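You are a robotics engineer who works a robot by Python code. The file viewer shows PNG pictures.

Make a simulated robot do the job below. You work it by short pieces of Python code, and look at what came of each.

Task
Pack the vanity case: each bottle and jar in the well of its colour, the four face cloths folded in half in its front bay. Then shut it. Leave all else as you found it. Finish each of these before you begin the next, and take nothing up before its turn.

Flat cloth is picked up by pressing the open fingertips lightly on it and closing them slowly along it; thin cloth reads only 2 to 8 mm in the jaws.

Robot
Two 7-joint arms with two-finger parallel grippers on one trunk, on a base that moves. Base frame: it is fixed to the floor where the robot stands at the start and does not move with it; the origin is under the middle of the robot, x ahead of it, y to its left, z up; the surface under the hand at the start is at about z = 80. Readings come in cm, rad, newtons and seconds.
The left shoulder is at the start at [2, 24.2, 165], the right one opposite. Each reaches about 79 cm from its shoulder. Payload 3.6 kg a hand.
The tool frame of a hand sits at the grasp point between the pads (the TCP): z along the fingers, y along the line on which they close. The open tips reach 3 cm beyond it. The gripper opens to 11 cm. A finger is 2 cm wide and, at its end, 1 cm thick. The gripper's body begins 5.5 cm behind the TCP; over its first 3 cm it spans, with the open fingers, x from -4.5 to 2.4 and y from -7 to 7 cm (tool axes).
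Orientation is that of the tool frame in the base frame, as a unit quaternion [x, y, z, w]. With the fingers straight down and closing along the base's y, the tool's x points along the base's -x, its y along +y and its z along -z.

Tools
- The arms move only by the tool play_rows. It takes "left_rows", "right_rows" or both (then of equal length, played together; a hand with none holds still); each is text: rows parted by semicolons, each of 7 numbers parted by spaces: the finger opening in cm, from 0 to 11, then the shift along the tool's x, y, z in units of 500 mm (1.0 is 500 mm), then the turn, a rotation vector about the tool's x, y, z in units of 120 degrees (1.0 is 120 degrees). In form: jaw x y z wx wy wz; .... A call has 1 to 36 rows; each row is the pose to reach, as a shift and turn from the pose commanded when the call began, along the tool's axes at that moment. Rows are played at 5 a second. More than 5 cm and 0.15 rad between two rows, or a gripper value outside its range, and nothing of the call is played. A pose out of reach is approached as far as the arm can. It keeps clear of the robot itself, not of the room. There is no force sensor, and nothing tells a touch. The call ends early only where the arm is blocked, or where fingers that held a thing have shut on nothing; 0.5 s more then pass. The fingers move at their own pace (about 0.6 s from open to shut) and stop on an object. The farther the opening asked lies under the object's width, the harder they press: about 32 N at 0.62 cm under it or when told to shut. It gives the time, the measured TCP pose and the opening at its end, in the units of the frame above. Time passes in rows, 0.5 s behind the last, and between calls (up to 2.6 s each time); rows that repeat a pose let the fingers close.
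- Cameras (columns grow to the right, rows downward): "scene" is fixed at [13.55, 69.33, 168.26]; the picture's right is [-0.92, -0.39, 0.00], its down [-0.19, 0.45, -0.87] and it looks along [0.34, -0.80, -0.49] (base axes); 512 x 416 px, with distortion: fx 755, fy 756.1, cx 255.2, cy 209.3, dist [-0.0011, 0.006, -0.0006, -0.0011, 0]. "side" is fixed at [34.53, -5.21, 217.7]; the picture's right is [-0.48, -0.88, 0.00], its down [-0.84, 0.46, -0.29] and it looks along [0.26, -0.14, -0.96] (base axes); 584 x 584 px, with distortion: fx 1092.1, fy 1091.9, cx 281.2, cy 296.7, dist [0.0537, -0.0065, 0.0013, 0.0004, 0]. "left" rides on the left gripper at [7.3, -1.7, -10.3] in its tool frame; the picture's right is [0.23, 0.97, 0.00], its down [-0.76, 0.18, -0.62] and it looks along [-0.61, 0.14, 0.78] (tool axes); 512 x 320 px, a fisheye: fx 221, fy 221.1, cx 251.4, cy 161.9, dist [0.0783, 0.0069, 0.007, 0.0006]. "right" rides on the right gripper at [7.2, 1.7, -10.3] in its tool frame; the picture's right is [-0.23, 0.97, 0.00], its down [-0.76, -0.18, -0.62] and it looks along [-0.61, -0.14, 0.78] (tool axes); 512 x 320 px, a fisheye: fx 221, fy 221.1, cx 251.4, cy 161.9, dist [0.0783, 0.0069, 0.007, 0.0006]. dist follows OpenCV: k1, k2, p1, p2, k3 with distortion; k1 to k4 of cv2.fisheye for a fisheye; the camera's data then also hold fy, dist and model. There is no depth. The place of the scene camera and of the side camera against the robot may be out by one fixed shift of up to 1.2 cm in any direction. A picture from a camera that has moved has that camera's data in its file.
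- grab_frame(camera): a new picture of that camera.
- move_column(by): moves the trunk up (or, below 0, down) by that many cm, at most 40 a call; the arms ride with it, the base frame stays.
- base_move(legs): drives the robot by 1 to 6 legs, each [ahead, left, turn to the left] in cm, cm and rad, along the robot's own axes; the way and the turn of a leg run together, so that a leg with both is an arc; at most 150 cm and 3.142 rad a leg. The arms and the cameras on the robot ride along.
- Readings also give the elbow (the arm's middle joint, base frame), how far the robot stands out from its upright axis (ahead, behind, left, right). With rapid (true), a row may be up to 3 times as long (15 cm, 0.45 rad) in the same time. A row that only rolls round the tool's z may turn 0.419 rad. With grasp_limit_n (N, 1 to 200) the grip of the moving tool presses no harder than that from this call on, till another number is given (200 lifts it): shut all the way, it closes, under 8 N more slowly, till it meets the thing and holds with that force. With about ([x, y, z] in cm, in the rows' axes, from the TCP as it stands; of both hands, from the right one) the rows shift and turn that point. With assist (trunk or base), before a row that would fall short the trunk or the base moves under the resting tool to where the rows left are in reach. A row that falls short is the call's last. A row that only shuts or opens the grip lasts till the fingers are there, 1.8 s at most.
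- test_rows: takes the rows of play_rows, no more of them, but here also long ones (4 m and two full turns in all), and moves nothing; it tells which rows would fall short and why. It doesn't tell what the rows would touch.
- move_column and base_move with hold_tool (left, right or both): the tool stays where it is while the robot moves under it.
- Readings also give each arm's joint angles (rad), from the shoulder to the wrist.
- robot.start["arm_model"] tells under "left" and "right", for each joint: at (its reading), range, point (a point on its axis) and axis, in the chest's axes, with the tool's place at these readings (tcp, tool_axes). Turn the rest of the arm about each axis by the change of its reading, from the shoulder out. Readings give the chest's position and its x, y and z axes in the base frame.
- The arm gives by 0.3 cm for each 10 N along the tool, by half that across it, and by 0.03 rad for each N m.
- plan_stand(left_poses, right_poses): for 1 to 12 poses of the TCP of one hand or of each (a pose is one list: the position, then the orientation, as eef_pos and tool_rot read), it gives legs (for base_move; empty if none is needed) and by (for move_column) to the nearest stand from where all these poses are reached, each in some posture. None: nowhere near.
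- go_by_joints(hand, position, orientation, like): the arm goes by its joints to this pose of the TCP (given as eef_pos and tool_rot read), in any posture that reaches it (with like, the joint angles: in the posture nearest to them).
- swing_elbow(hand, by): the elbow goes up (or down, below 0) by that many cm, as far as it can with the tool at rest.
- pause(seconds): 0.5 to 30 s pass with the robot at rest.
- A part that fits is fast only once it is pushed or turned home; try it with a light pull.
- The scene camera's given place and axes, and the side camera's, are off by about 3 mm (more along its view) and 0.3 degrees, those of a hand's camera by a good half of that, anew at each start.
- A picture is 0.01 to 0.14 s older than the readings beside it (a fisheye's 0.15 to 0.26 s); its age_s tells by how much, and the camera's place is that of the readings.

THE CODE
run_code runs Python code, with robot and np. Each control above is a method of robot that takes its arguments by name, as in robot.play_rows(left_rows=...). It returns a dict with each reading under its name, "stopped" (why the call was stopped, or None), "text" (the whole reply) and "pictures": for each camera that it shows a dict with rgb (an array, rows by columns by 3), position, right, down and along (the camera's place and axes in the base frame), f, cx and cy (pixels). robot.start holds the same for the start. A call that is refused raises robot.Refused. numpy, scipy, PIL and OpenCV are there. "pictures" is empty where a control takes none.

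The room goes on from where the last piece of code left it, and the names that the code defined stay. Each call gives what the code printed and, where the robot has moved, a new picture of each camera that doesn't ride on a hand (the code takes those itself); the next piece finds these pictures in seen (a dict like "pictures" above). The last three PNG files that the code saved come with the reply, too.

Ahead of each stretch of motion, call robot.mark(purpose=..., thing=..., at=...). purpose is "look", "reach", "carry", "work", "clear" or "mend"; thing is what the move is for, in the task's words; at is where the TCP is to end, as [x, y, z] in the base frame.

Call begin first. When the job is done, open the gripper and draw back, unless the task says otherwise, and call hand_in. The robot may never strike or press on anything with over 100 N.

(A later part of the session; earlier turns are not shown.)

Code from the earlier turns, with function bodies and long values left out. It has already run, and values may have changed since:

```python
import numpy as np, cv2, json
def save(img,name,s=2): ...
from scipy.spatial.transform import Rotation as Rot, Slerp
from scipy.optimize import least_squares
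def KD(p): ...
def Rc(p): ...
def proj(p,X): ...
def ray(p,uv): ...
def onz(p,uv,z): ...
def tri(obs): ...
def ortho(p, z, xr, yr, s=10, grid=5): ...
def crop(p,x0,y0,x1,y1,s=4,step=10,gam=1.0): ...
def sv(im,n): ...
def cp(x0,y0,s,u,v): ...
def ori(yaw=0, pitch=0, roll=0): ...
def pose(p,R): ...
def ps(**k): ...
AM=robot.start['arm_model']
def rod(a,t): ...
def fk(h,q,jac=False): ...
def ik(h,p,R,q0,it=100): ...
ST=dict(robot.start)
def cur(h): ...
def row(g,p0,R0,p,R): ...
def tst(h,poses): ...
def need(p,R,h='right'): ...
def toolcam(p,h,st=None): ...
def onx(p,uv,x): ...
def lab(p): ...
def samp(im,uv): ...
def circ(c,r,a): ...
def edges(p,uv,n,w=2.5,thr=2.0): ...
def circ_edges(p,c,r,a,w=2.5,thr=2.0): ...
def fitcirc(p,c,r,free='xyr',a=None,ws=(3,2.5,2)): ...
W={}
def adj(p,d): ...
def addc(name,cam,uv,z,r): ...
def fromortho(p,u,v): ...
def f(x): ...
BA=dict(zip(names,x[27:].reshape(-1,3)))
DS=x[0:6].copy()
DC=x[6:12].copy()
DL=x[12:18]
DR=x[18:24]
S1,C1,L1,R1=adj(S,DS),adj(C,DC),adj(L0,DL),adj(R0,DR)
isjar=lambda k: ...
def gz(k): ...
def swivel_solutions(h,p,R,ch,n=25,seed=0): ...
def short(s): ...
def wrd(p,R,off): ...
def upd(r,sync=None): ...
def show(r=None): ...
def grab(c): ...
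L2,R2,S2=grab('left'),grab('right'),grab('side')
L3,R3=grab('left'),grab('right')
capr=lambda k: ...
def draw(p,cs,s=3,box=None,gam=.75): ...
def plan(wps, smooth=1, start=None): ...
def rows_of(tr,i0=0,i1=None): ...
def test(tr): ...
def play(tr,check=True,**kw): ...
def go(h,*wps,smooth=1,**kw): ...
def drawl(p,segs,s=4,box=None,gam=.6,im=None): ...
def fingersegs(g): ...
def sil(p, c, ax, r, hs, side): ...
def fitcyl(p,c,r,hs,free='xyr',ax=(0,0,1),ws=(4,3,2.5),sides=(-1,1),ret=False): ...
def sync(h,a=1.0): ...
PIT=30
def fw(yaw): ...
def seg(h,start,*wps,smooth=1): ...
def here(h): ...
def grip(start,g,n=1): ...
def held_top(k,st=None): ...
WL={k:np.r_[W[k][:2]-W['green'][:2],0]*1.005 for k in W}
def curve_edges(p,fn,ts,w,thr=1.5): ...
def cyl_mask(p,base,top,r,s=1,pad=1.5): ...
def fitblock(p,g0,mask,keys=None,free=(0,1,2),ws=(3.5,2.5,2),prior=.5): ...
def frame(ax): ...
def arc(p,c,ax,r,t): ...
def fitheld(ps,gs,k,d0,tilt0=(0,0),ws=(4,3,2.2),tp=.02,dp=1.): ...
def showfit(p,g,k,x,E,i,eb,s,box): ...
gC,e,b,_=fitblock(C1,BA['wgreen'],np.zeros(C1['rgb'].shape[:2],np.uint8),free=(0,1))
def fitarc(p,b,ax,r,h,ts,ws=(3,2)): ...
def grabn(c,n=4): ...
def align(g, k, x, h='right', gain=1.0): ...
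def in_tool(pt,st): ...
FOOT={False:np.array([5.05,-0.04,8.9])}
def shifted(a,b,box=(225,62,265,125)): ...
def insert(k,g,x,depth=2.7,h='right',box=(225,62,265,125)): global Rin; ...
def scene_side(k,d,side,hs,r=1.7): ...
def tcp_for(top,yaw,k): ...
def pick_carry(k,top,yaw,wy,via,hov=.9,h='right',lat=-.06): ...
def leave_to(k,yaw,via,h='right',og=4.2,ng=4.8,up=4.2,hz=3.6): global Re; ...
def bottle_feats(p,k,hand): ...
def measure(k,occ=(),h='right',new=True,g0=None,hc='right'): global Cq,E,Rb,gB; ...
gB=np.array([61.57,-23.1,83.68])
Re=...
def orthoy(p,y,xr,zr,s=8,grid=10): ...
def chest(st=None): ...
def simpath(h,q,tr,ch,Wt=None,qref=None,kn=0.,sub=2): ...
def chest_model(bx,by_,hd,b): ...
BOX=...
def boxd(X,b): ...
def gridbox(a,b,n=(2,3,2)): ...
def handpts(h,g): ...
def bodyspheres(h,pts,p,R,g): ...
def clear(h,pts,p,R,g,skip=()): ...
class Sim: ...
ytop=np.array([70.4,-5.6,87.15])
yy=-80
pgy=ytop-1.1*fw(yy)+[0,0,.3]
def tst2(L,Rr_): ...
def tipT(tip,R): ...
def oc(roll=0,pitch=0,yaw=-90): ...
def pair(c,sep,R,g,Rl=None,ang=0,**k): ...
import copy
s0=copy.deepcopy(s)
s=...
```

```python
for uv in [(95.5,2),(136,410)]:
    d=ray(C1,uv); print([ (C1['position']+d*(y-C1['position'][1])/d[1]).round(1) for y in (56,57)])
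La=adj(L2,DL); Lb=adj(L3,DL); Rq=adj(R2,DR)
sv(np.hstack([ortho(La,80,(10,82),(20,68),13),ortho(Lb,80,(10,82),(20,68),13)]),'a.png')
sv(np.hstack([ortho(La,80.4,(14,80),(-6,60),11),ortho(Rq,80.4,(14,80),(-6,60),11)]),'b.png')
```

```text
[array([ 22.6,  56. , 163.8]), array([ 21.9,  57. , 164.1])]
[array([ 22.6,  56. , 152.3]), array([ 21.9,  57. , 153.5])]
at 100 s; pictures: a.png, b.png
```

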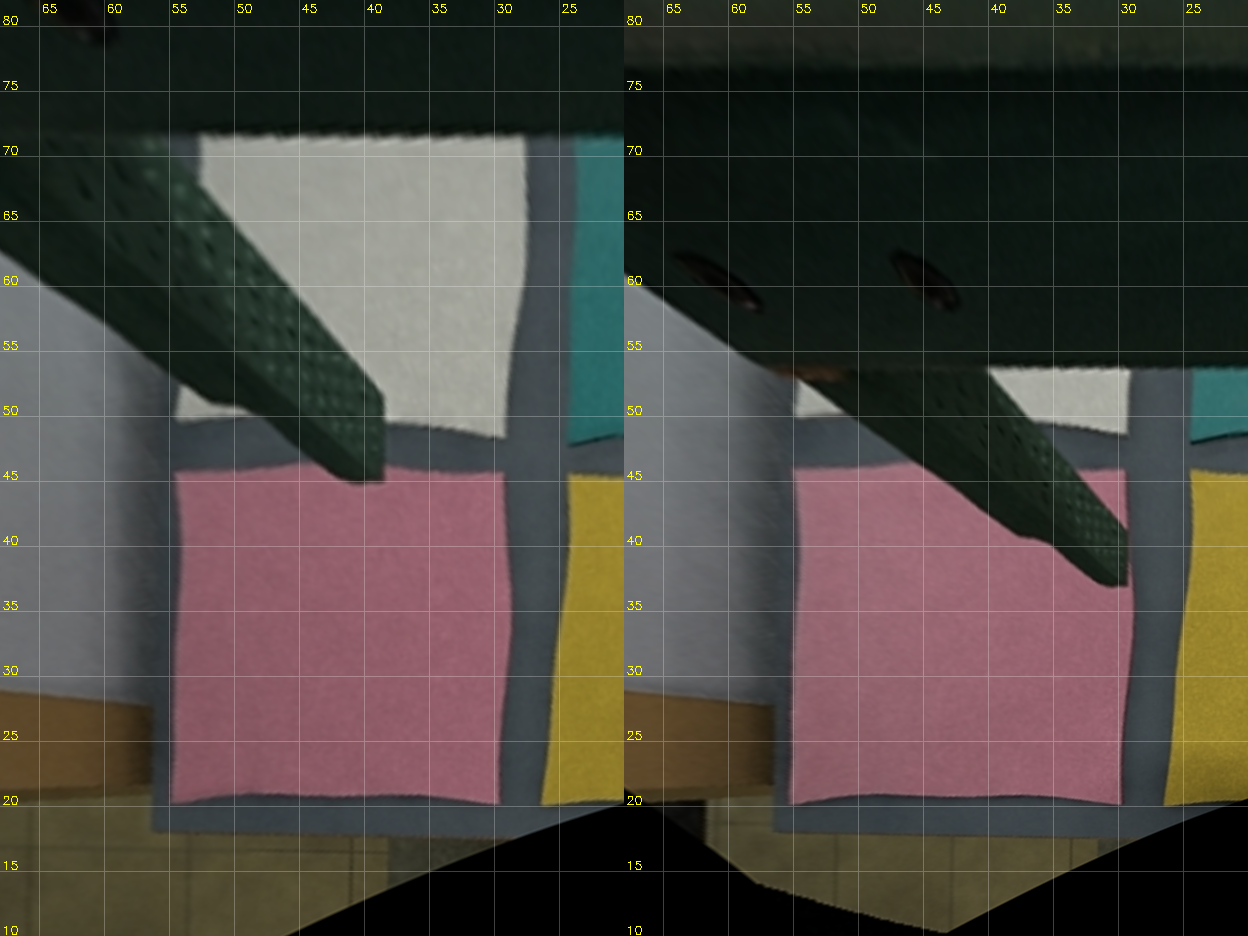

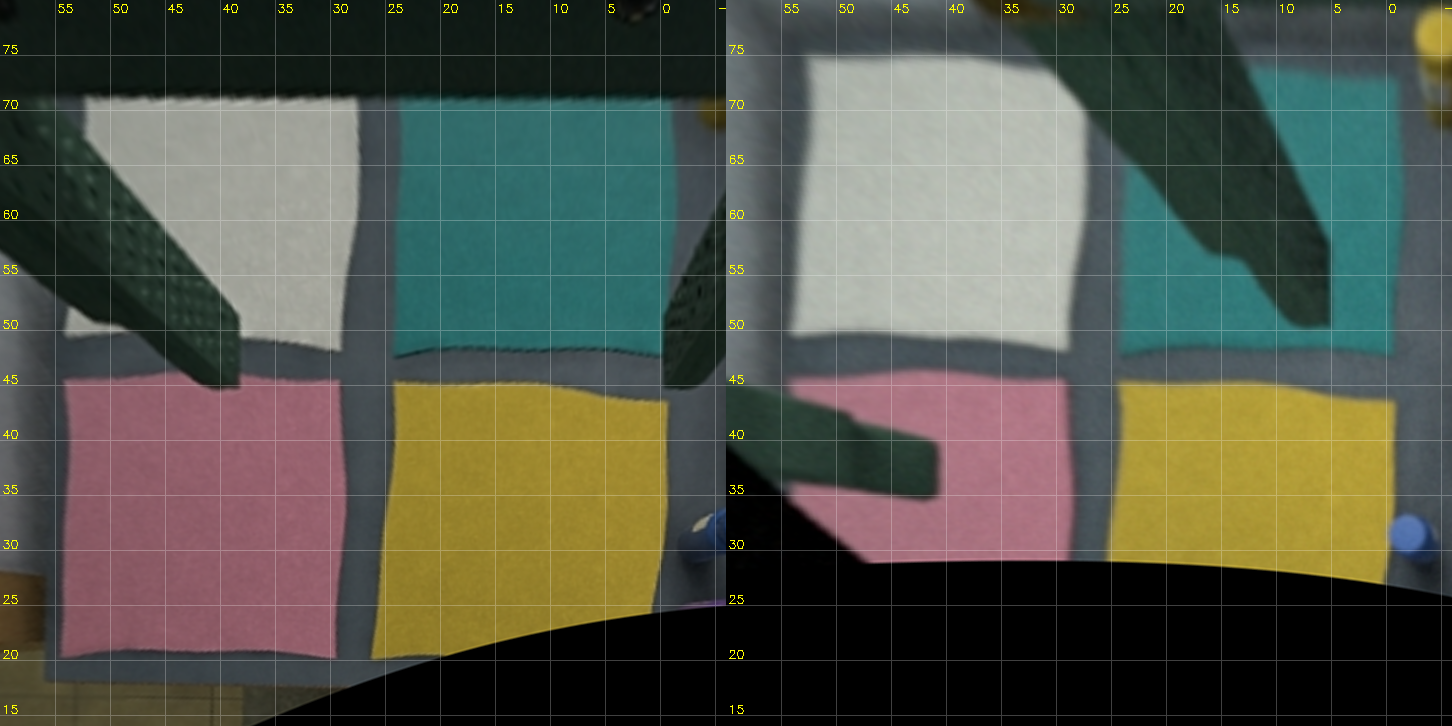

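```python
BOX['lwall']=((21,56.3,0),(100,120,250))
def posture(h,p,R,ch,q0,elb):
    # IK solution whose elbow is nearest to elb
    c,A=ch; pc=A.T@(np.array(p)-c); Rc2=A.T@R.as_matrix(); lo,hi=np.array(AM[h]['range']).T
    def f(q):
        t,Rt,pts=fk(h,q); return np.r_[(pc-t)*10,Rot.from_matrix(Rc2@Rt.T).as_rotvec()*200,(pts[3]@A.T+c-elb)*.05]
    q=least_squares(f,np.clip(q0,lo+.06,hi-.06),bounds=(lo+.05,hi-.05)).x
    return q,fk(h,q)[2][3]@A.T+c
def jointpath(s,h,q1,g):
    q0=s.q[h].copy(); c,A=s.ch(); zs=[]
    for u in np.linspace(0,1,15)[1:]:
        q=q0+u*(q1-q0); t,Rt,pts=fk(h,q); s.q[h]=q; s.step(h,(A@t+c,Rot.from_matrix(A@Rt),g)); zs.append((A@t+c).round(0))
    return zs
for elb in [(12,42,103),(8,36,102)]:
    s=Sim(); pL=np.array([32.8,21,90.]); q1,e1=posture('left',pL,oc(),s.ch(),[0.3,0.1,-.9,1.9,1,-2,.3],np.array(elb)); print(q1,e1)
    print(jointpath(s,'left',q1,4)[::2]); s.step('right',s.t['right']); s.rep('left by joints',6)
    s.body(hd=35,hold=('right',)); s.rep('turn',6)
    s.body(hd=0,hold=('right',))
    s.rows([pair((32.1,12.6,86),17,oc(),4),pair((32.1,12.6,80.3),17,oc(),4)]); s.rep('pinch')
    s.rows([pair((33,12.6,90),17,oc(10),.3)]); s.body(b=23); s.rep('lift')
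    s.body(hd=-35); s.rep('pivot')
    s.rows([pair((48,-23.2,100),17,oc(20),.3)]); s.rep('over')
    s.body(b=35,hold=('left','right')); s.rep('sink')
    s.rows([pair((50,-23.2,93),17,oc(20),.3),pair((41,-23.2,82),17,oc(20),2.5)]); s.rep('lay')
```

```text
[ 0.21  0.13 -0.76  1.88  1.16 -2.44  0.19] [ 13.09  41.16 102.41]
[array([14., 42., 88.]), array([17., 39., 86.]), array([20., 36., 84.]), array([24., 33., 84.]), array([26., 30., 85.]), array([29., 26., 86.]), array([32., 23., 89.])]
-- left by joints hd -0 b 32
   left tcp [32.8 21.  90. ] elbow [ 13.  41. 102.] q [ 0.21  0.13 -0.76  1.88  1.16 -2.44  0.19] j6max 2.44 q4 1.88-2.29 err 0.00 lim 0.22
   right tcp [52. -6. 97.] elbow [ 18. -10. 104.] q [ 0.37  0.04 -0.32  1.71  0.42 -2.06  1.54] j6max 2.06 q4 1.71-1.71 err 0.00 lim 0.44
   near: {'l:hand/table': 0.7, 'l:elbow/lwall': 2.4, 'l:fore/lwall': 3.2, 'l:wrist/lwall': 4.6, 'l:upper/lwall': 5.3}
-- turn hd 35 b 32
   left tcp [23.8 37.6 90. ] elbow [ -4.  43. 102.] q [ 0.21  0.13 -0.76  1.88  1.16 -2.44  0.19] j6max 2.44 q4 1.88-1.88 err 0.00 lim 0.42
   right tcp [52. -6. 97.] elbow [ 19. -11. 103.] q [-0.18  0.18  0.37  2.23  0.59 -2.17  1.64] j6max 2.18 q4 1.76-2.23 err 0.00 lim 0.29
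   near: {}
-- pinch hd 0 b 32
   left tcp [32.1 21.1 83.3] elbow [ 13.  43. 103.] q [ 0.22  0.19 -0.87  1.7   0.94 -2.04 -0.01] j6max 2.44 q4 1.70-1.88 err 0.00 lim 0.42
   right tcp [32.1  4.1 83.3] elbow [  3.   1. 103.] q [-0.13 -0.32 -0.15  1.78  0.32 -2.    2.31] j6max 2.24 q4 1.71-2.19 err 0.55 lim 0.00
   near: {'l:hand/table': 0.3, 'r:hand/table': 0.3}
-- lift hd 0 b 23
   left tcp [ 32.5  21.1 102. ] elbow [ 11.  42. 111.] q [ 0.17  0.16 -0.8   2.01  1.01 -2.4   0.18] j6max 2.42 q4 1.76-2.05 err 0.00 lim 0.44
   right tcp [ 32.5   4.1 102. ] elbow [  1.   4. 114.] q [-0.21 -0.4  -0.22  2.1   0.29 -2.16  2.3 ] j6max 2.16 q4 1.84-2.13 err 0.00 lim 0.00
   near: {'l:hand/table': 1.8, 'r:hand/table': 1.8}
-- pivot hd -35 b 23
   left tcp [ 30.5   2.6 102. ] elbow [ 25.  32. 111.] q [ 0.17  0.16 -0.8   2.01  1.01 -2.4   0.18] j6max 2.40 q4 2.01-2.01 err 0.00 lim 0.46
   right tcp [ 20.7 -11.4 102. ] elbow [ -5.   6. 114.] q [-0.21 -0.4  -0.22  2.1   0.29 -2.16  2.3 ] j6max 2.16 q4 2.10-2.10 err 0.00 lim 0.00
   near: {}
-- over hd -35 b 23
   left tcp [ 47.  -14.7 102.8] elbow [ 32.  13. 123.] q [ 0.83 -0.21 -0.79  0.86  0.66 -1.83  0.34] j6max 2.39 q4 0.86-1.97 err 0.00 lim 0.20
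   right tcp [ 47.  -31.7 102.8] elbow [ 15. -19. 128.] q [ 1.04 -0.1  -0.17  0.39  0.62 -1.3   1.43] j6max 2.16 q4 0.39-2.05 err 0.00 lim 0.01
   near: {}
-- sink hd -35 b 35
   left tcp [ 47.  -14.7 102.8] elbow [ 32.  11. 110.] q [ 0.84 -0.29 -0.53  1.24  0.8  -2.45  0.51] j6max 2.45 q4 0.90-1.24 err 0.00 lim 0.12
   right tcp [ 47.  -31.7 102.8] elbow [ 16. -18. 113.] q [ 0.97 -0.15 -0.03  1.02  0.75 -1.99  1.76] j6max 1.99 q4 0.51-1.02 err 0.00 lim 0.25
   near: {}
-- lay hd -35 b 35
   left tcp [ 40.  -14.7  84.8] elbow [ 30.  14. 107.] q [ 0.69 -0.23 -0.9   0.95  0.56 -1.81  0.48] j6max 2.36 q4 0.95-1.20 err 0.00 lim 0.15
   right tcp [ 40.  -31.7  84.8] elbow [  8. -18. 105.] q [ 0.64 -0.01 -0.13  1.01  0.67 -1.52  1.49] j6max 1.90 q4 0.76-1.01 err 0.00 lim 0.26
   near: {'l:hand/cfront': 0.7, 'r:hand/cfront': 0.7, 'l:hand/table': 1.2, 'r:hand/table': 1.2}
[ 0.06 -0.07 -0.55  1.88  0.92 -2.48 -0.06] [  8.78  35.51 101.86]
[array([15., 41., 88.]), array([18., 38., 86.]), array([22., 35., 84.]), array([26., 31., 84.]), array([29., 28., 85.]), array([31., 25., 87.]), array([32., 22., 89.])]
-- left by joints hd -0 b 32
   left tcp [32.8 21.  90. ] elbow [  9.  36. 102.] q [ 0.06 -0.07 -0.55  1.88  0.92 -2.48 -0.06] j6max 2.48 q4 1.88-2.29 err 0.00 lim 0.22
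   right tcp [52. -6. 97.] elbow [ 18. -10. 104.] q [ 0.37  0.04 -0.32  1.71  0.42 -2.06  1.54] j6max 2.06 q4 1.71-1.71 err 0.00 lim 0.44
   near: {'l:hand/table': 0.8, 'l:elbow/lwall': 3.9, 'l:fore/lwall': 3.9, 'l:wrist/lwall': 4.8, 'l:cam/lwall': 5.9}
-- turn hd 35 b 32
   left tcp [23.8 37.6 90. ] elbow [ -4.  36. 102.] q [ 0.06 -0.07 -0.55  1.88  0.92 -2.48 -0.06] j6max 2.48 q4 1.88-1.88 err 0.00 lim 0.33
   right tcp [52. -6. 97.] elbow [ 19. -11. 103.] q [-0.18  0.18  0.37  2.23  0.59 -2.17  1.64] j6max 2.18 q4 1.76-2.23 err 0.00 lim 0.29
   near: {}
-- pinch hd 0 b 32
   left tcp [32.1 21.1 83.3] elbow [ 10.  39. 102.] q [ 0.1   0.06 -0.68  1.7   0.79 -2.09 -0.17] j6max 2.48 q4 1.70-1.88 err 0.00 lim 0.33
   right tcp [32.1  4.1 83.3] elbow [  3.   1. 103.] q [-0.13 -0.32 -0.15  1.78  0.32 -2.    2.31] j6max 2.24 q4 1.71-2.19 err 0.55 lim 0.00
   near: {'l:hand/table': 0.3, 'r:hand/table': 0.3}
-- lift hd 0 b 23
   left tcp [ 32.5  21.1 102. ] elbow [  7.  37. 111.] q [ 0.02 -0.01 -0.64  2.01  0.8  -2.4  -0.06] j6max 2.41 q4 1.76-2.05 err 0.00 lim 0.40
   right tcp [ 32.5   4.1 102. ] elbow [  1.   4. 114.] q [-0.21 -0.4  -0.22  2.1   0.29 -2.16  2.3 ] j6max 2.16 q4 1.84-2.13 err 0.00 lim 0.00
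   near: {'l:hand/table': 1.8, 'r:hand/table': 1.8}
-- pivot hd -35 b 23
   left tcp [ 30.5   2.6 102. ] elbow [ 19.  30. 111.] q [ 0.02 -0.01 -0.64  2.01  0.8  -2.4  -0.06] j6max 2.40 q4 2.01-2.01 err 0.00 lim 0.40
   right tcp [ 20.7 -11.4 102. ] elbow [ -5.   6. 114.] q [-0.21 -0.4  -0.22  2.1   0.29 -2.16  2.3 ] j6max 2.16 q4 2.10-2.10 err 0.00 lim 0.00
   near: {}
-- over hd -35 b 23
   left tcp [ 47.  -14.7 102.8] elbow [ 31.  12. 122.] q [ 0.77 -0.27 -0.61  0.86  0.48 -1.82  0.25] j6max 2.39 q4 0.86-1.97 err 0.00 lim 0.13
   right tcp [ 47.  -31.7 102.8] elbow [ 15. -19. 128.] q [ 1.04 -0.1  -0.17  0.39  0.62 -1.3   1.43] j6max 2.16 q4 0.39-2.05 err 0.00 lim 0.01
   near: {}
-- sink hd -35 b 35
   left tcp [ 47.  -14.7 102.8] elbow [ 29.  10. 110.] q [ 0.79 -0.39 -0.38  1.24  0.55 -2.39  0.34] j6max 2.39 q4 0.90-1.24 err 0.00 lim 0.01
   right tcp [ 47.  -31.7 102.8] elbow [ 16. -18. 113.] q [ 0.97 -0.15 -0.03  1.02  0.75 -1.99  1.76] j6max 1.99 q4 0.51-1.02 err 0.00 lim 0.25
   near: {}
-- lay hd -35 b 35
   left tcp [ 40.  -14.7  84.8] elbow [ 27.  13. 106.] q [ 0.62 -0.3  -0.73  0.95  0.38 -1.79  0.38] j6max 2.32 q4 0.95-1.20 err 0.00 lim 0.05
   right tcp [ 40.  -31.7  84.8] elbow [  8. -18. 105.] q [ 0.64 -0.01 -0.13  1.01  0.67 -1.52  1.49] j6max 1.90 q4 0.76-1.01 err 0.00 lim 0.26
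   near: {'l:hand/cfront': 0.7, 'r:hand/cfront': 0.7, 'l:hand/table': 1.2, 'r:hand/table': 1.2}
at 100 s; pictures: none, as the robot has not moved
```

```python
s=Sim(); pL=np.array([32,22,96.]); RL=oc(15); q1,e1=posture('left',pL,RL,s.ch(),[0.2,0.1,-.8,2,1,-2.3,.2],np.array([10,42,103])); print(q1,e1)
print(jointpath(s,'left',q1,4)[::2]); s.step('right',s.t['right']); s.rep('left by joints',6)
robot.mark(purpose='clear',thing='left hand, back in front and clear of the wall',at=pL.tolist())
r=robot.go_by_joints(hand='left',position=pL.tolist(),orientation=RL.as_quat().tolist(),like=q1.tolist()); upd(r,['left']); print(r['text'])
```

```text
[ 0.12  0.16 -0.79  2.18  0.97 -2.52  0.22] [ 10.23  42.01 101.94]
[array([14., 41., 89.]), array([16., 38., 87.]), array([19., 34., 87.]), array([22., 31., 87.]), array([25., 28., 89.]), array([28., 25., 91.]), array([31., 23., 94.])]
-- left by joints hd -0 b 32
   left tcp [32. 22. 96.] elbow [ 10.  42. 102.] q [ 0.12  0.16 -0.79  2.18  0.97 -2.52  0.22] j6max 2.52 q4 2.18-2.31 err 0.00 lim 0.20
   right tcp [52. -6. 97.] elbow [ 18. -10. 104.] q [ 0.37  0.04 -0.32  1.71  0.42 -2.06  1.54] j6max 2.06 q4 1.71-1.71 err 0.00 lim 0.44
   near: {'l:hand/table': 3.3, 'l:elbow/lwall': 4.1, 'l:fore/lwall': 4.5, 'l:wrist/lwall': 5.1}
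time_s: 102.8
left_eef_pos: [32.02, 21.98, 96.02]
left_tool_rot: [0.702, 0.7, 0.09, 0.092]
left_finger_gap: 3.91
left_joint angles: [0.112, 0.154, -0.784, 2.178, 0.953, -2.501, 0.195]
left_elbow: [10.01, 41.78, 101.91]
right_eef_pos: [52.04, -6.03, 96.93]
right_tool_rot: [0.292, 0.921, -0.075, 0.247]
right_finger_gap: 5.47
right_joint angles: [0.368, 0.047, -0.323, 1.705, 0.419, -2.044, 1.546]
right_elbow: [18.3, -9.81, 104.1]
trunk travel left (down, up): [-44.3, 32.0]
robot x, y, heading: [2.24, 14.63, -0.0]
stands out: [54.0, 29.0, 34.0, 30.0]
chest position: [3.98, 14.93, 133.21]
chest axes: [[0.9987, -0.0014, -0.0506], [0.0014, 1.0, 0.0002], [0.0506, -0.0002, 0.9987]]
at 103 s; pictures: scene, side
```

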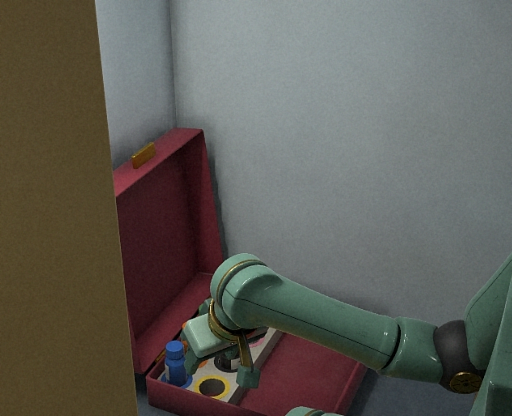

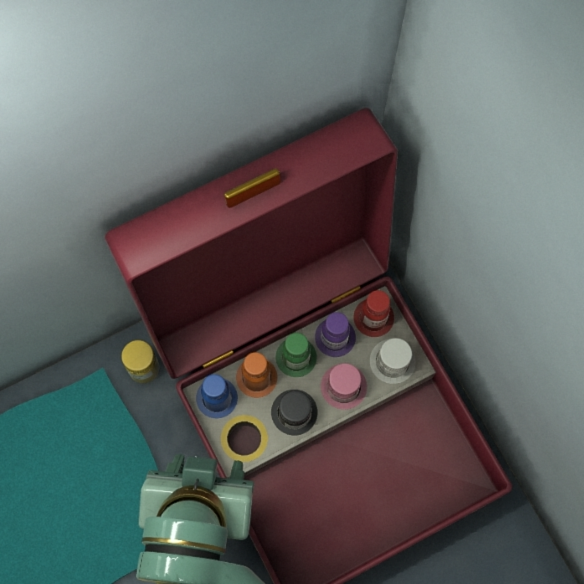

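```python
def body_done(r):
    upd(r,['left','right'])
    ex=[l for l in r['text'].split('\n') if l.split(':')[0] not in r]
    c,A=chest(); print('body: hd %.1f'%np.degrees(np.arctan2(A[1,0],A[0,0])),'b',ST['trunk travel left (down, up)'][1],'chest',c,'xy',ST['robot x, y, heading'],'L',ST['left_eef_pos'],ST['left_elbow'],ST['left_finger_gap'],'R',ST['right_eef_pos'],ST['right_elbow'],ST['right_finger_gap'],r['stopped'],ex)
    if r['stopped'] or ex: raise RuntimeError('body move ended short')
robot.mark(purpose='reach',thing='yellow jar',at=pgy.tolist())
body_done(robot.base_move(legs=[[0,0,np.radians(36)]],hold_tool='right'))
s=Sim(); wps=[dict(right=((63,0,95),ori(-65,PIT),5.6)),dict(right=(pgy+[0,2,4.2],ori(yy,PIT),5.5),v=2.5)]
tr=s.rows(wps); s.rep('reach',3.5)
tr['right']+=[tr['right'][-1]]
play(tr)
Re=grabn('right',3); v=fitcirc(Re,ytop,1.92,'xy'); v2=fitcirc(Re,v[0][:3],1.93,'xyz'); print(v,v2)
sv(draw(Re,[(v[0][:3],1.92),(v[0][:3]-[0,0,7],2.0)]+[(gB+WL[k]+[0,0,6.9],1.38,(255,255,0)) for k in ['blue','orange']],3,(0,0,512,220),gam=.6),'a.png')
```

```text
body: hd 36.6 b 32.0 chest [  3.64  16.04 133.24] xy [2.3, 14.69, 0.639] L [21.9, 38.45, 96.0] [-7.71, 41.3, 101.89] 3.91 R [52.31, -5.42, 96.92] [19.5, -10.5, 102.68] 5.47 None []
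-- reach hd 37 b 32
   left tcp [21.9 38.4 96. ] elbow [ -8.  41. 102.] q [ 0.11  0.15 -0.78  2.18  0.96 -2.52  0.2 ] j6max 2.52 q4 2.18-2.18 err 0.00 lim 0.33
   right tcp [70.2 -2.5 91.6] elbow [ 40.   1. 109.] q [ 0.62  0.29  0.33  0.99  0.19 -2.    2.24] j6max 2.26 q4 0.99-2.18 err 0.00 lim 0.34
   near: {'r:hand/bwall': 1.4, 'r:hand/lidL': 2.6, 'r:wrist/bwall': 3.0}
right rows 10 at [70.19 -2.58 91.62] err [-0.02 -0.06 -0.03] rot [-0.1  -0.02 -0.01] gap 5.47 elbow [40.2, 1.11, 109.5] t 110.8
(array([70.49, -5.67, 87.15,  1.92]), np.float64(0.24825809701649706), 55) (array([70.55, -5.2 , 87.5 ,  1.93]), np.float64(0.13437939416291106), 70)
at 111 s; pictures: scene, side, a.png
```

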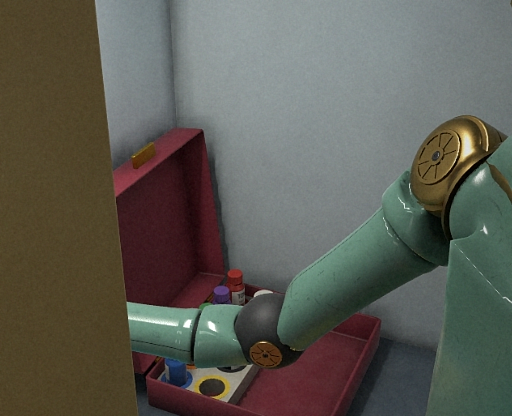

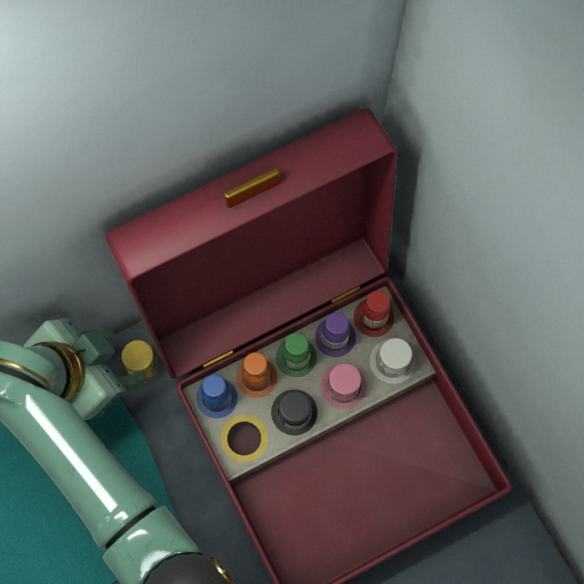

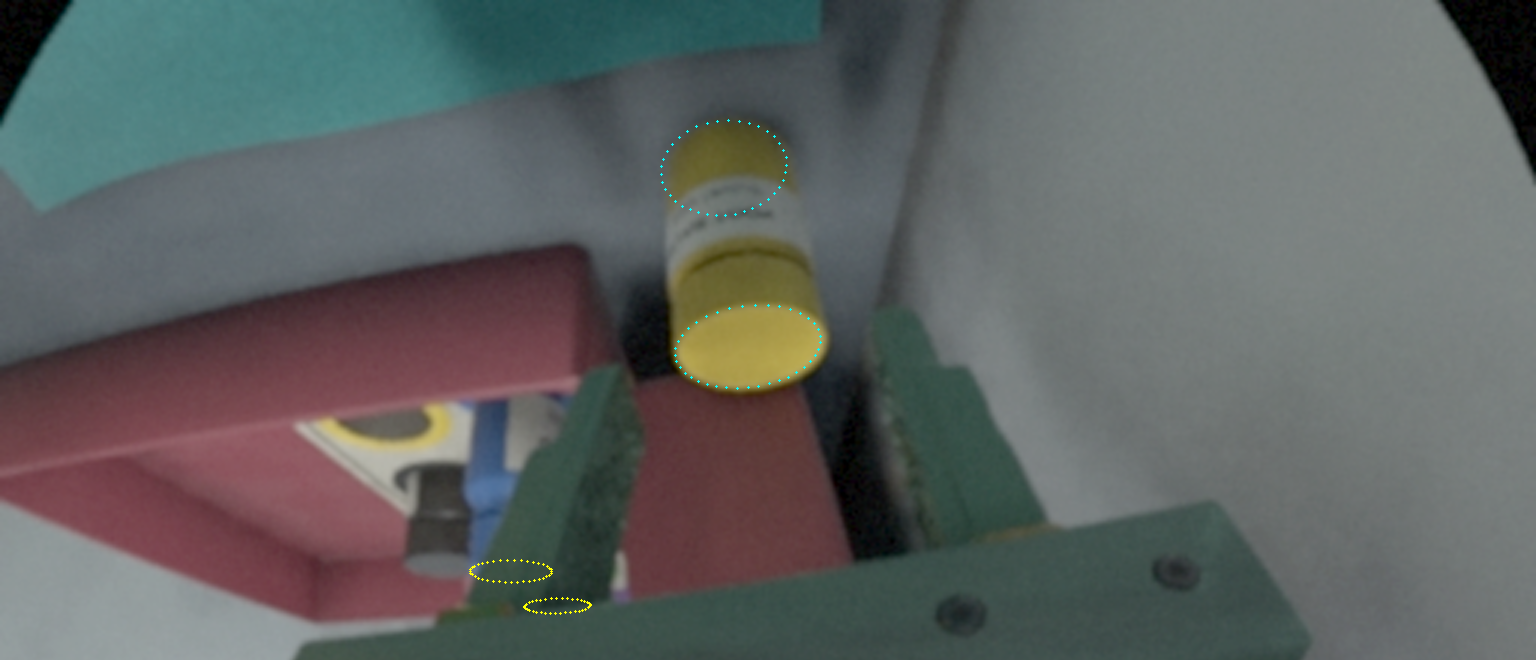

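```python
sync('right',.5)
ytop=np.array([70.53,-5.6,87.2]); pgy=ytop-1.1*fw(yy)+[0,0,.3]+.06*fw(yy+90)
FOOT[True]=np.array([2.76,-.04,6.83]); gB=np.array([61.52,-23.1,83.72])
Rw=ori(0,PIT); ph=gB+WL['yellow']+[0,0,.95]-Rw.apply(FOOT[True])
s=Sim(); tr=s.rows([dict(right=(pgy+[0,.6,1.6],None,5.4),v=2),dict(right=(pgy,None,5.4),v=1.5)]); s.rep('down',2)
robot.mark(purpose='reach',thing='yellow jar',at=pgy.tolist())
play(tr)
t=grip(here('right'),3.1)
t+=seg('right',t[-1],(pgy+[-.6,1.2,4],None,None,dict(v=2.5)),((62,-2.5,95.6),ori(-60,PIT),None),((55.5,-8,95.6),ori(-15,PIT),None),(ph+[0,0,3],Rw,None,dict(v=3)),(ph,Rw,None,dict(v=2))); t+=[t[-1]]
s=Sim(); s.run({'right':t}); s.rep('carry',2)
robot.mark(purpose='carry',thing='yellow jar',at=(ph-[0,0,3.7]).tolist())
play({'right':t})
g,x=measure('yellow',occ=['red','green','orange','blue','purple','white','pink','black'])
```

```text
-- down hd 37 b 32
   left tcp [21.9 38.4 96. ] elbow [ -8.  41. 102.] q [ 0.11  0.15 -0.78  2.18  0.96 -2.52  0.2 ] j6max 2.52 q4 2.18-2.18 err 0.00 lim 0.33
   right tcp [70.4 -4.5 87.5] elbow [ 41.  -0. 110.] q [ 0.63  0.34  0.29  0.81  0.15 -1.8   2.21] j6max 1.96 q4 0.81-0.96 err 0.00 lim 0.69
   near: {'r:hand/lidL': 0.8, 'r:hand/bwall': 1.2, 'r:hand/cleft': 1.4, 'r:hand/lidB': 1.8}
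right rows 4 at [70.38 -4.54 87.53] err [-0.02 -0.03  0.03] rot [ 0.03 -0.08  0.02] gap 5.47 elbow [40.91, -0.28, 110.01] t 112.1
-- carry hd 37 b 32
   left tcp [21.9 38.4 96. ] elbow [ -8.  41. 102.] q [ 0.11  0.15 -0.78  2.18  0.96 -2.52  0.2 ] j6max 2.52 q4 2.18-2.18 err 0.00 lim 0.33
   right tcp [ 54.6 -12.4  92. ] elbow [ 18. -22. 109.] q [-0.55  0.46  0.55  2.03  0.82 -1.36  0.84] j6max 2.21 q4 0.81-2.13 err 0.00 lim 0.38
   near: {'r:hand/jars': 0.9, 'r:hand/lidL': 1.0, 'r:hand/bwall': 1.2, 'r:hand/lidB': 1.6}
right rows 17 at [ 54.54 -12.45  92.  ] err [-0.07 -0.02  0.04] rot [-0.06  0.2   0.22] gap 3.88 elbow [18.2, -23.08, 109.59] t 116.2
hand block [ 61.69 -22.82  83.67] 0.13 [0.24 0.24] 217
predicted [-0.26 -0.3   1.03]
both [-0.24 -0.25  1.09] [ 0.01 -0.03] [(0, 'sil', 30, 0.35), (0, 'sil', 28, -0.46), (0, 'bot', 50, 0.05), (1, 'sil', 30, 0.16), (1, 'sil', 30, 0.01), (1, 'bot', 50, -0.06)]
at 116 s; pictures: scene, side, a.png
```

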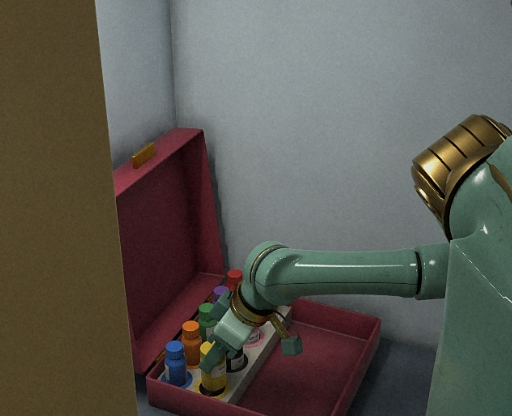

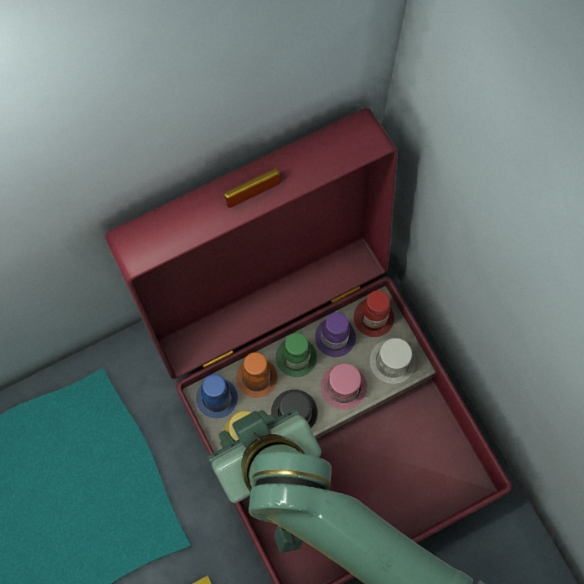

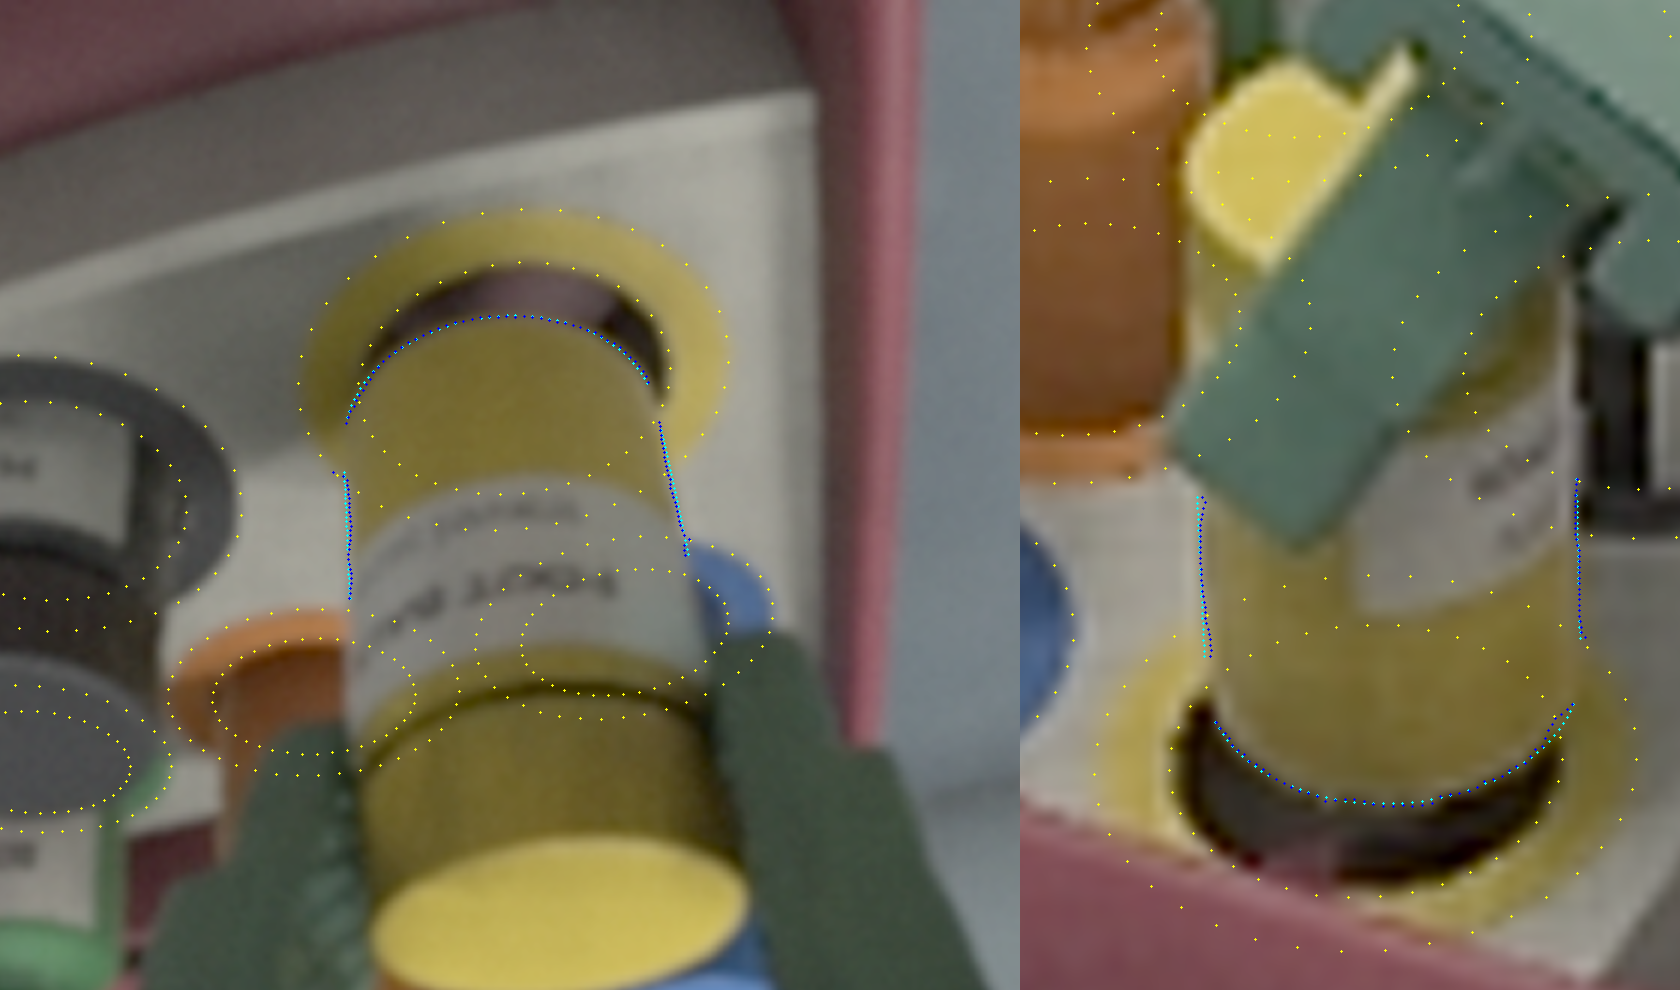

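```python
x[3:]=0
ok=insert('yellow',g,x,depth=2.75,box=(232,85,272,130))
if ok:
    p,R,gg=here('right')
    robot.mark(purpose='clear',thing='yellow jar',at=(p+[-2,0,4.5]).tolist()); play({'right':grip((p,R,gg),4.7)},check=False)
# rehearse the way to the first cloth
for hd in (0,-10,-18):
    s=Sim(); p=s.t['right'][0]
    s.rows([dict(right=(p+[-2,0,4.8],None,None),v=2.5),dict(right=((44,-3,93),ori(-55,15),4))]); s.rep('back',1)
    s.body(hd=hd,hold=('right',)); s.rep('turn back')
    s.rows([pair((32.1,12.6,86),17,oc(),4),pair((32.1,12.6,80.3),17,oc(),4)]); s.rep('pinch')
```

```text
right rows 7 at [ 54.83 -12.19  88.14] err [-0.01 -0.01  0.02] rot [-0.03  0.2   0.11] gap 3.88 elbow [18.39, -21.9, 108.48] t 117.9
shift in grip (0, 0, 0.96)
right rows 1 at [ 54.84 -12.19  88.16] err [-0.   -0.01  0.04] rot [-0.03  0.2   0.11] gap 4.67 elbow [18.41, -21.91, 108.59] t 118.5
-- back hd 37 b 32
   left tcp [21.9 38.4 96. ] elbow [ -8.  41. 102.] q [ 0.11  0.15 -0.78  2.18  0.96 -2.52  0.2 ] j6max 2.52 q4 2.18-2.18 err 0.00 lim 0.33
   right tcp [44. -3. 93.] elbow [ 14.  -2. 102.] q [-0.18 -0.15  0.49  2.27  0.63 -2.37  1.88] j6max 2.37 q4 1.96-2.27 err 0.00 lim 0.24
   near: {'r:hand/jars': -1.7, 'r:hand/cleft': -0.1}
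-- turn back hd 0 b 32
   left tcp [32. 22. 96.] elbow [ 10.  42. 102.] q [ 0.11  0.15 -0.78  2.18  0.96 -2.52  0.2 ] j6max 2.52 q4 2.18-2.18 err 0.00 lim 0.33
   right tcp [44. -3. 93.] elbow [ 14.  -3. 103.] q [ 0.21 -0.19 -0.16  1.77  0.43 -2.3   1.85] j6max 2.39 q4 1.77-2.24 err 0.00 lim 0.21
   near: {}
-- pinch hd 0 b 32
   left tcp [32.1 21.1 83.3] elbow [ 12.  42. 102.] q [ 0.19  0.17 -0.82  1.7   0.91 -2.05 -0.04] j6max 2.51 q4 1.70-2.16 err 0.00 lim 0.35
   right tcp [32.1  4.1 83.3] elbow [  3.   1. 103.] q [-0.13 -0.31 -0.16  1.78  0.33 -2.    2.31] j6max 2.31 q4 1.78-1.92 err 0.33 lim 0.00
   near: {'l:hand/table': 0.3, 'r:hand/table': 0.3}
-- back hd 37 b 32
   left tcp [21.9 38.4 96. ] elbow [ -8.  41. 102.] q [ 0.11  0.15 -0.78  2.18  0.96 -2.52  0.2 ] j6max 2.52 q4 2.18-2.18 err 0.00 lim 0.33
   right tcp [44. -3. 93.] elbow [ 14.  -2. 102.] q [-0.18 -0.15  0.49  2.27  0.63 -2.37  1.88] j6max 2.37 q4 1.96-2.27 err 0.00 lim 0.24
   near: {'r:hand/jars': -1.7, 'r:hand/cleft': -0.1}
-- turn back hd -10 b 32
   left tcp [32.8 16.7 96. ] elbow [ 14.  40. 102.] q [ 0.11  0.15 -0.78  2.18  0.96 -2.52  0.2 ] j6max 2.52 q4 2.18-2.18 err 0.00 lim 0.33
   right tcp [44. -3. 93.] elbow [ 13.  -3. 104.] q [ 0.31 -0.24 -0.31  1.59  0.41 -2.23  1.83] j6max 2.39 q4 1.59-2.23 err 0.00 lim 0.16
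   near: {}
-- pinch hd -10 b 32
   left tcp [32.1 21.1 83.3] elbow [ 14.  44. 102.] q [ 0.07  0.26 -0.71  1.83  0.91 -2.05  0.04] j6max 2.51 q4 1.83-2.17 err 0.00 lim 0.34
   right tcp [32.1  4.1 83.3] elbow [  3.   1. 103.] q [-0.05 -0.32 -0.29  1.64  0.33 -2.    2.31] j6max 2.26 q4 1.61-1.78 err 0.57 lim 0.00
   near: {'l:hand/table': 0.3, 'r:hand/table': 0.3}
-- back hd 37 b 32
   left tcp [21.9 38.4 96. ] elbow [ -8.  41. 102.] q [ 0.11  0.15 -0.78  2.18  0.96 -2.52  0.2 ] j6max 2.52 q4 2.18-2.18 err 0.00 lim 0.33
   right tcp [44. -3. 93.] elbow [ 14.  -2. 102.] q [-0.18 -0.15  0.49  2.27  0.63 -2.37  1.88] j6max 2.37 q4 1.96-2.27 err 0.00 lim 0.24
   near: {'r:hand/jars': -1.7, 'r:hand/cleft': -0.1}
-- turn back hd -18 b 32
   left tcp [32.8 12.4 96. ] elbow [ 18.  38. 102.] q [ 0.11  0.15 -0.78  2.18  0.96 -2.52  0.2 ] j6max 2.52 q4 2.18-2.18 err 0.00 lim 0.33
   right tcp [44. -3. 93.] elbow [ 13.  -4. 106.] q [ 0.39 -0.29 -0.42  1.44  0.4  -2.16  1.81] j6max 2.39 q4 1.44-2.23 err 0.00 lim 0.11
   near: {}
-- pinch hd -18 b 32
   left tcp [32.1 21.1 83.3] elbow [ 16.  45. 103.] q [-0.04  0.33 -0.61  1.92  0.9  -2.03  0.1 ] j6max 2.51 q4 1.92-2.18 err 0.00 lim 0.33
   right tcp [32.1  4.1 83.3] elbow [  3.   1. 104.] q [ 0.02 -0.32 -0.41  1.52  0.35 -1.99  2.32] j6max 2.23 q4 1.46-1.66 err 0.72 lim 0.00
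   near: {'l:hand/table': 0.3, 'r:hand/table': 0.3}
at 119 s; pictures: scene, side, b.png
```

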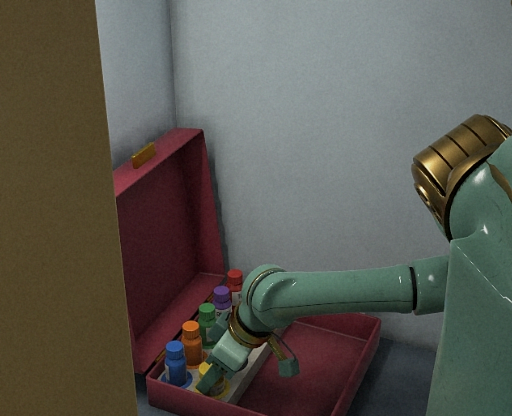

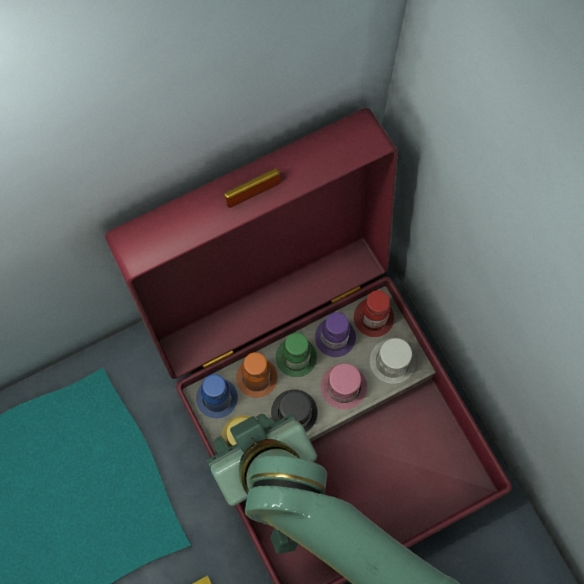

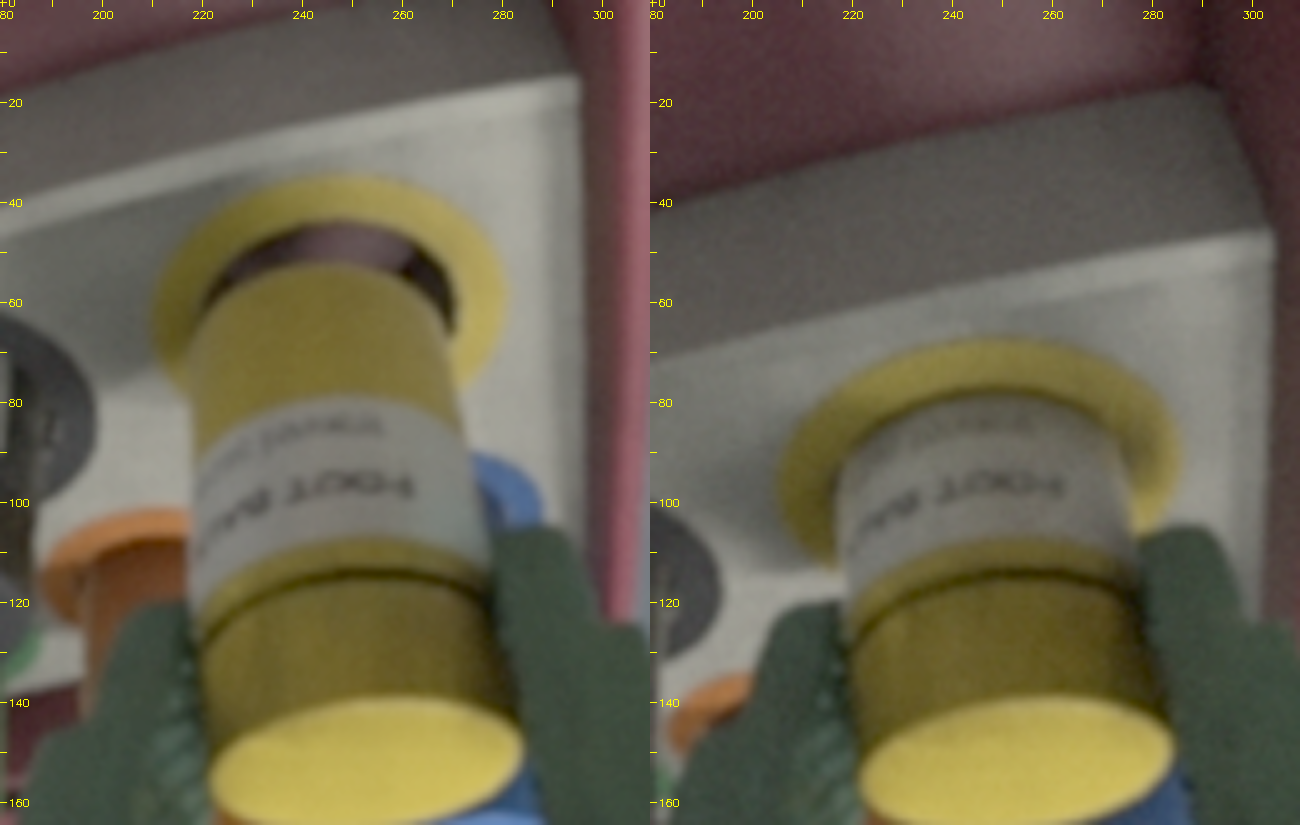

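```python
p,R,gg=here('right')
go('right',(p+[-2,-.1,4.8],None,None,dict(v=2.5)),((46,-7,95),ori(-30,22),4.5))
robot.mark(purpose='reach',thing='yellow face cloth',at=[31.5,4.1,83.1])
body_done(robot.base_move(legs=[[0,0,np.radians(-41)]],hold_tool='right'))
Sq=adj(grabn('side',2),DS); Cq=adj(grabn('scene',2),DC); Lq=grabn('left',2); Rq=grabn('right',2)
for k in W:
    z=gC[2]+(4.25 if isjar(k) else 7.0)
    a=fitcirc(Sq,np.r_[(gC+WL[k])[:2],z],capr(k),'xy')[0][:3]; b=fitcirc(Cq,np.r_[(gC+WL[k])[:2],z],capr(k),'xy')[0][:3]
    print(k,tri([(Sq,proj(Sq,a)[0]),(Cq,proj(Cq,b)[0])])[0]-(gC+WL[k]))
sv(np.hstack([Lq['rgb'],Rq['rgb']]),'a.png')
for elb in [(2,-10,104),(0,-14,105)]:
    s=Sim(); pR=np.array([31.5,4.1,89.]); RR=oc(0,0,-94.7); q1,e1=posture('right',pR,RR,s.ch(),[0,.2,-.5,2,.6,-2.1,2.5],np.array(elb)); print(q1,e1)
    print(jointpath(s,'right',q1,4.5)[::2]); s.step('left',s.t['left']); s.rep('right by joints',5)
```

```text
right rows 8 at [46.04 -6.95 95.1 ] err [0.04 0.05 0.1 ] rot [-0.02  0.04 -0.23] gap 4.67 elbow [14.11, -13.5, 104.2] t 120.7
body: hd -4.6 b 32.0 chest [  3.95  14.81 133.25] xy [1.97, 14.74, -0.079] L [32.47, 19.6, 96.01] [12.1, 41.31, 101.88] 3.91 R [45.93, -7.13, 95.05] [13.32, -10.3, 102.99] 4.67 None []
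blue [ 0.05 -0.1   6.9 ]
orange [ 0.14 -0.04  6.91]
green [0.01 0.07 6.91]
purple [0.01 0.15 6.91]
red [ 0.13 -0.    6.88]
yellow [0.03 0.06 4.13]
black [ 0.01 -0.11  4.02]
pink [0.14 0.06 4.12]
white [0.1  0.21 4.71]
[ 0.   -0.06 -0.48  1.91  0.85 -2.42  2.95] [  5.25  -6.38 101.69]
[array([45., -6., 94.]), array([43., -5., 93.]), array([41., -3., 92.]), array([39., -1., 91.]), array([37.,  0., 90.]), array([35.,  2., 90.]), array([33.,  3., 89.])]
-- right by joints hd -5 b 32
   left tcp [32.5 19.6 96. ] elbow [ 12.  41. 102.] q [ 0.11  0.15 -0.78  2.18  0.96 -2.52  0.2 ] j6max 2.52 q4 2.18-2.18 err 0.00 lim 0.33
   right tcp [31.5  4.1 89. ] elbow [  5.  -6. 102.] q [ 0.   -0.06 -0.48  1.91  0.85 -2.42  2.95] j6max 2.42 q4 1.82-1.91 err 0.00 lim 0.05
   near: {'r:hand/cleft': 3.0, 'r:hand/cfront': 4.2}
[ 0.   -0.06 -0.48  1.91  0.85 -2.42  2.95] [  5.25  -6.38 101.69]
[array([45., -6., 94.]), array([43., -5., 93.]), array([41., -3., 92.]), array([39., -1., 91.]), array([37.,  0., 90.]), array([35.,  2., 90.]), array([33.,  3., 89.])]
-- right by joints hd -5 b 32
   left tcp [32.5 19.6 96. ] elbow [ 12.  41. 102.] q [ 0.11  0.15 -0.78  2.18  0.96 -2.52  0.2 ] j6max 2.52 q4 2.18-2.18 err 0.00 lim 0.33
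   right tcp [31.5  4.1 89. ] elbow [  5.  -6. 102.] q [ 0.   -0.06 -0.48  1.91  0.85 -2.42  2.95] j6max 2.42 q4 1.82-1.91 err 0.00 lim 0.05
   near: {'r:hand/cleft': 3.0, 'r:hand/cfront': 4.2}
at 127 s; pictures: scene, side, a.png
```

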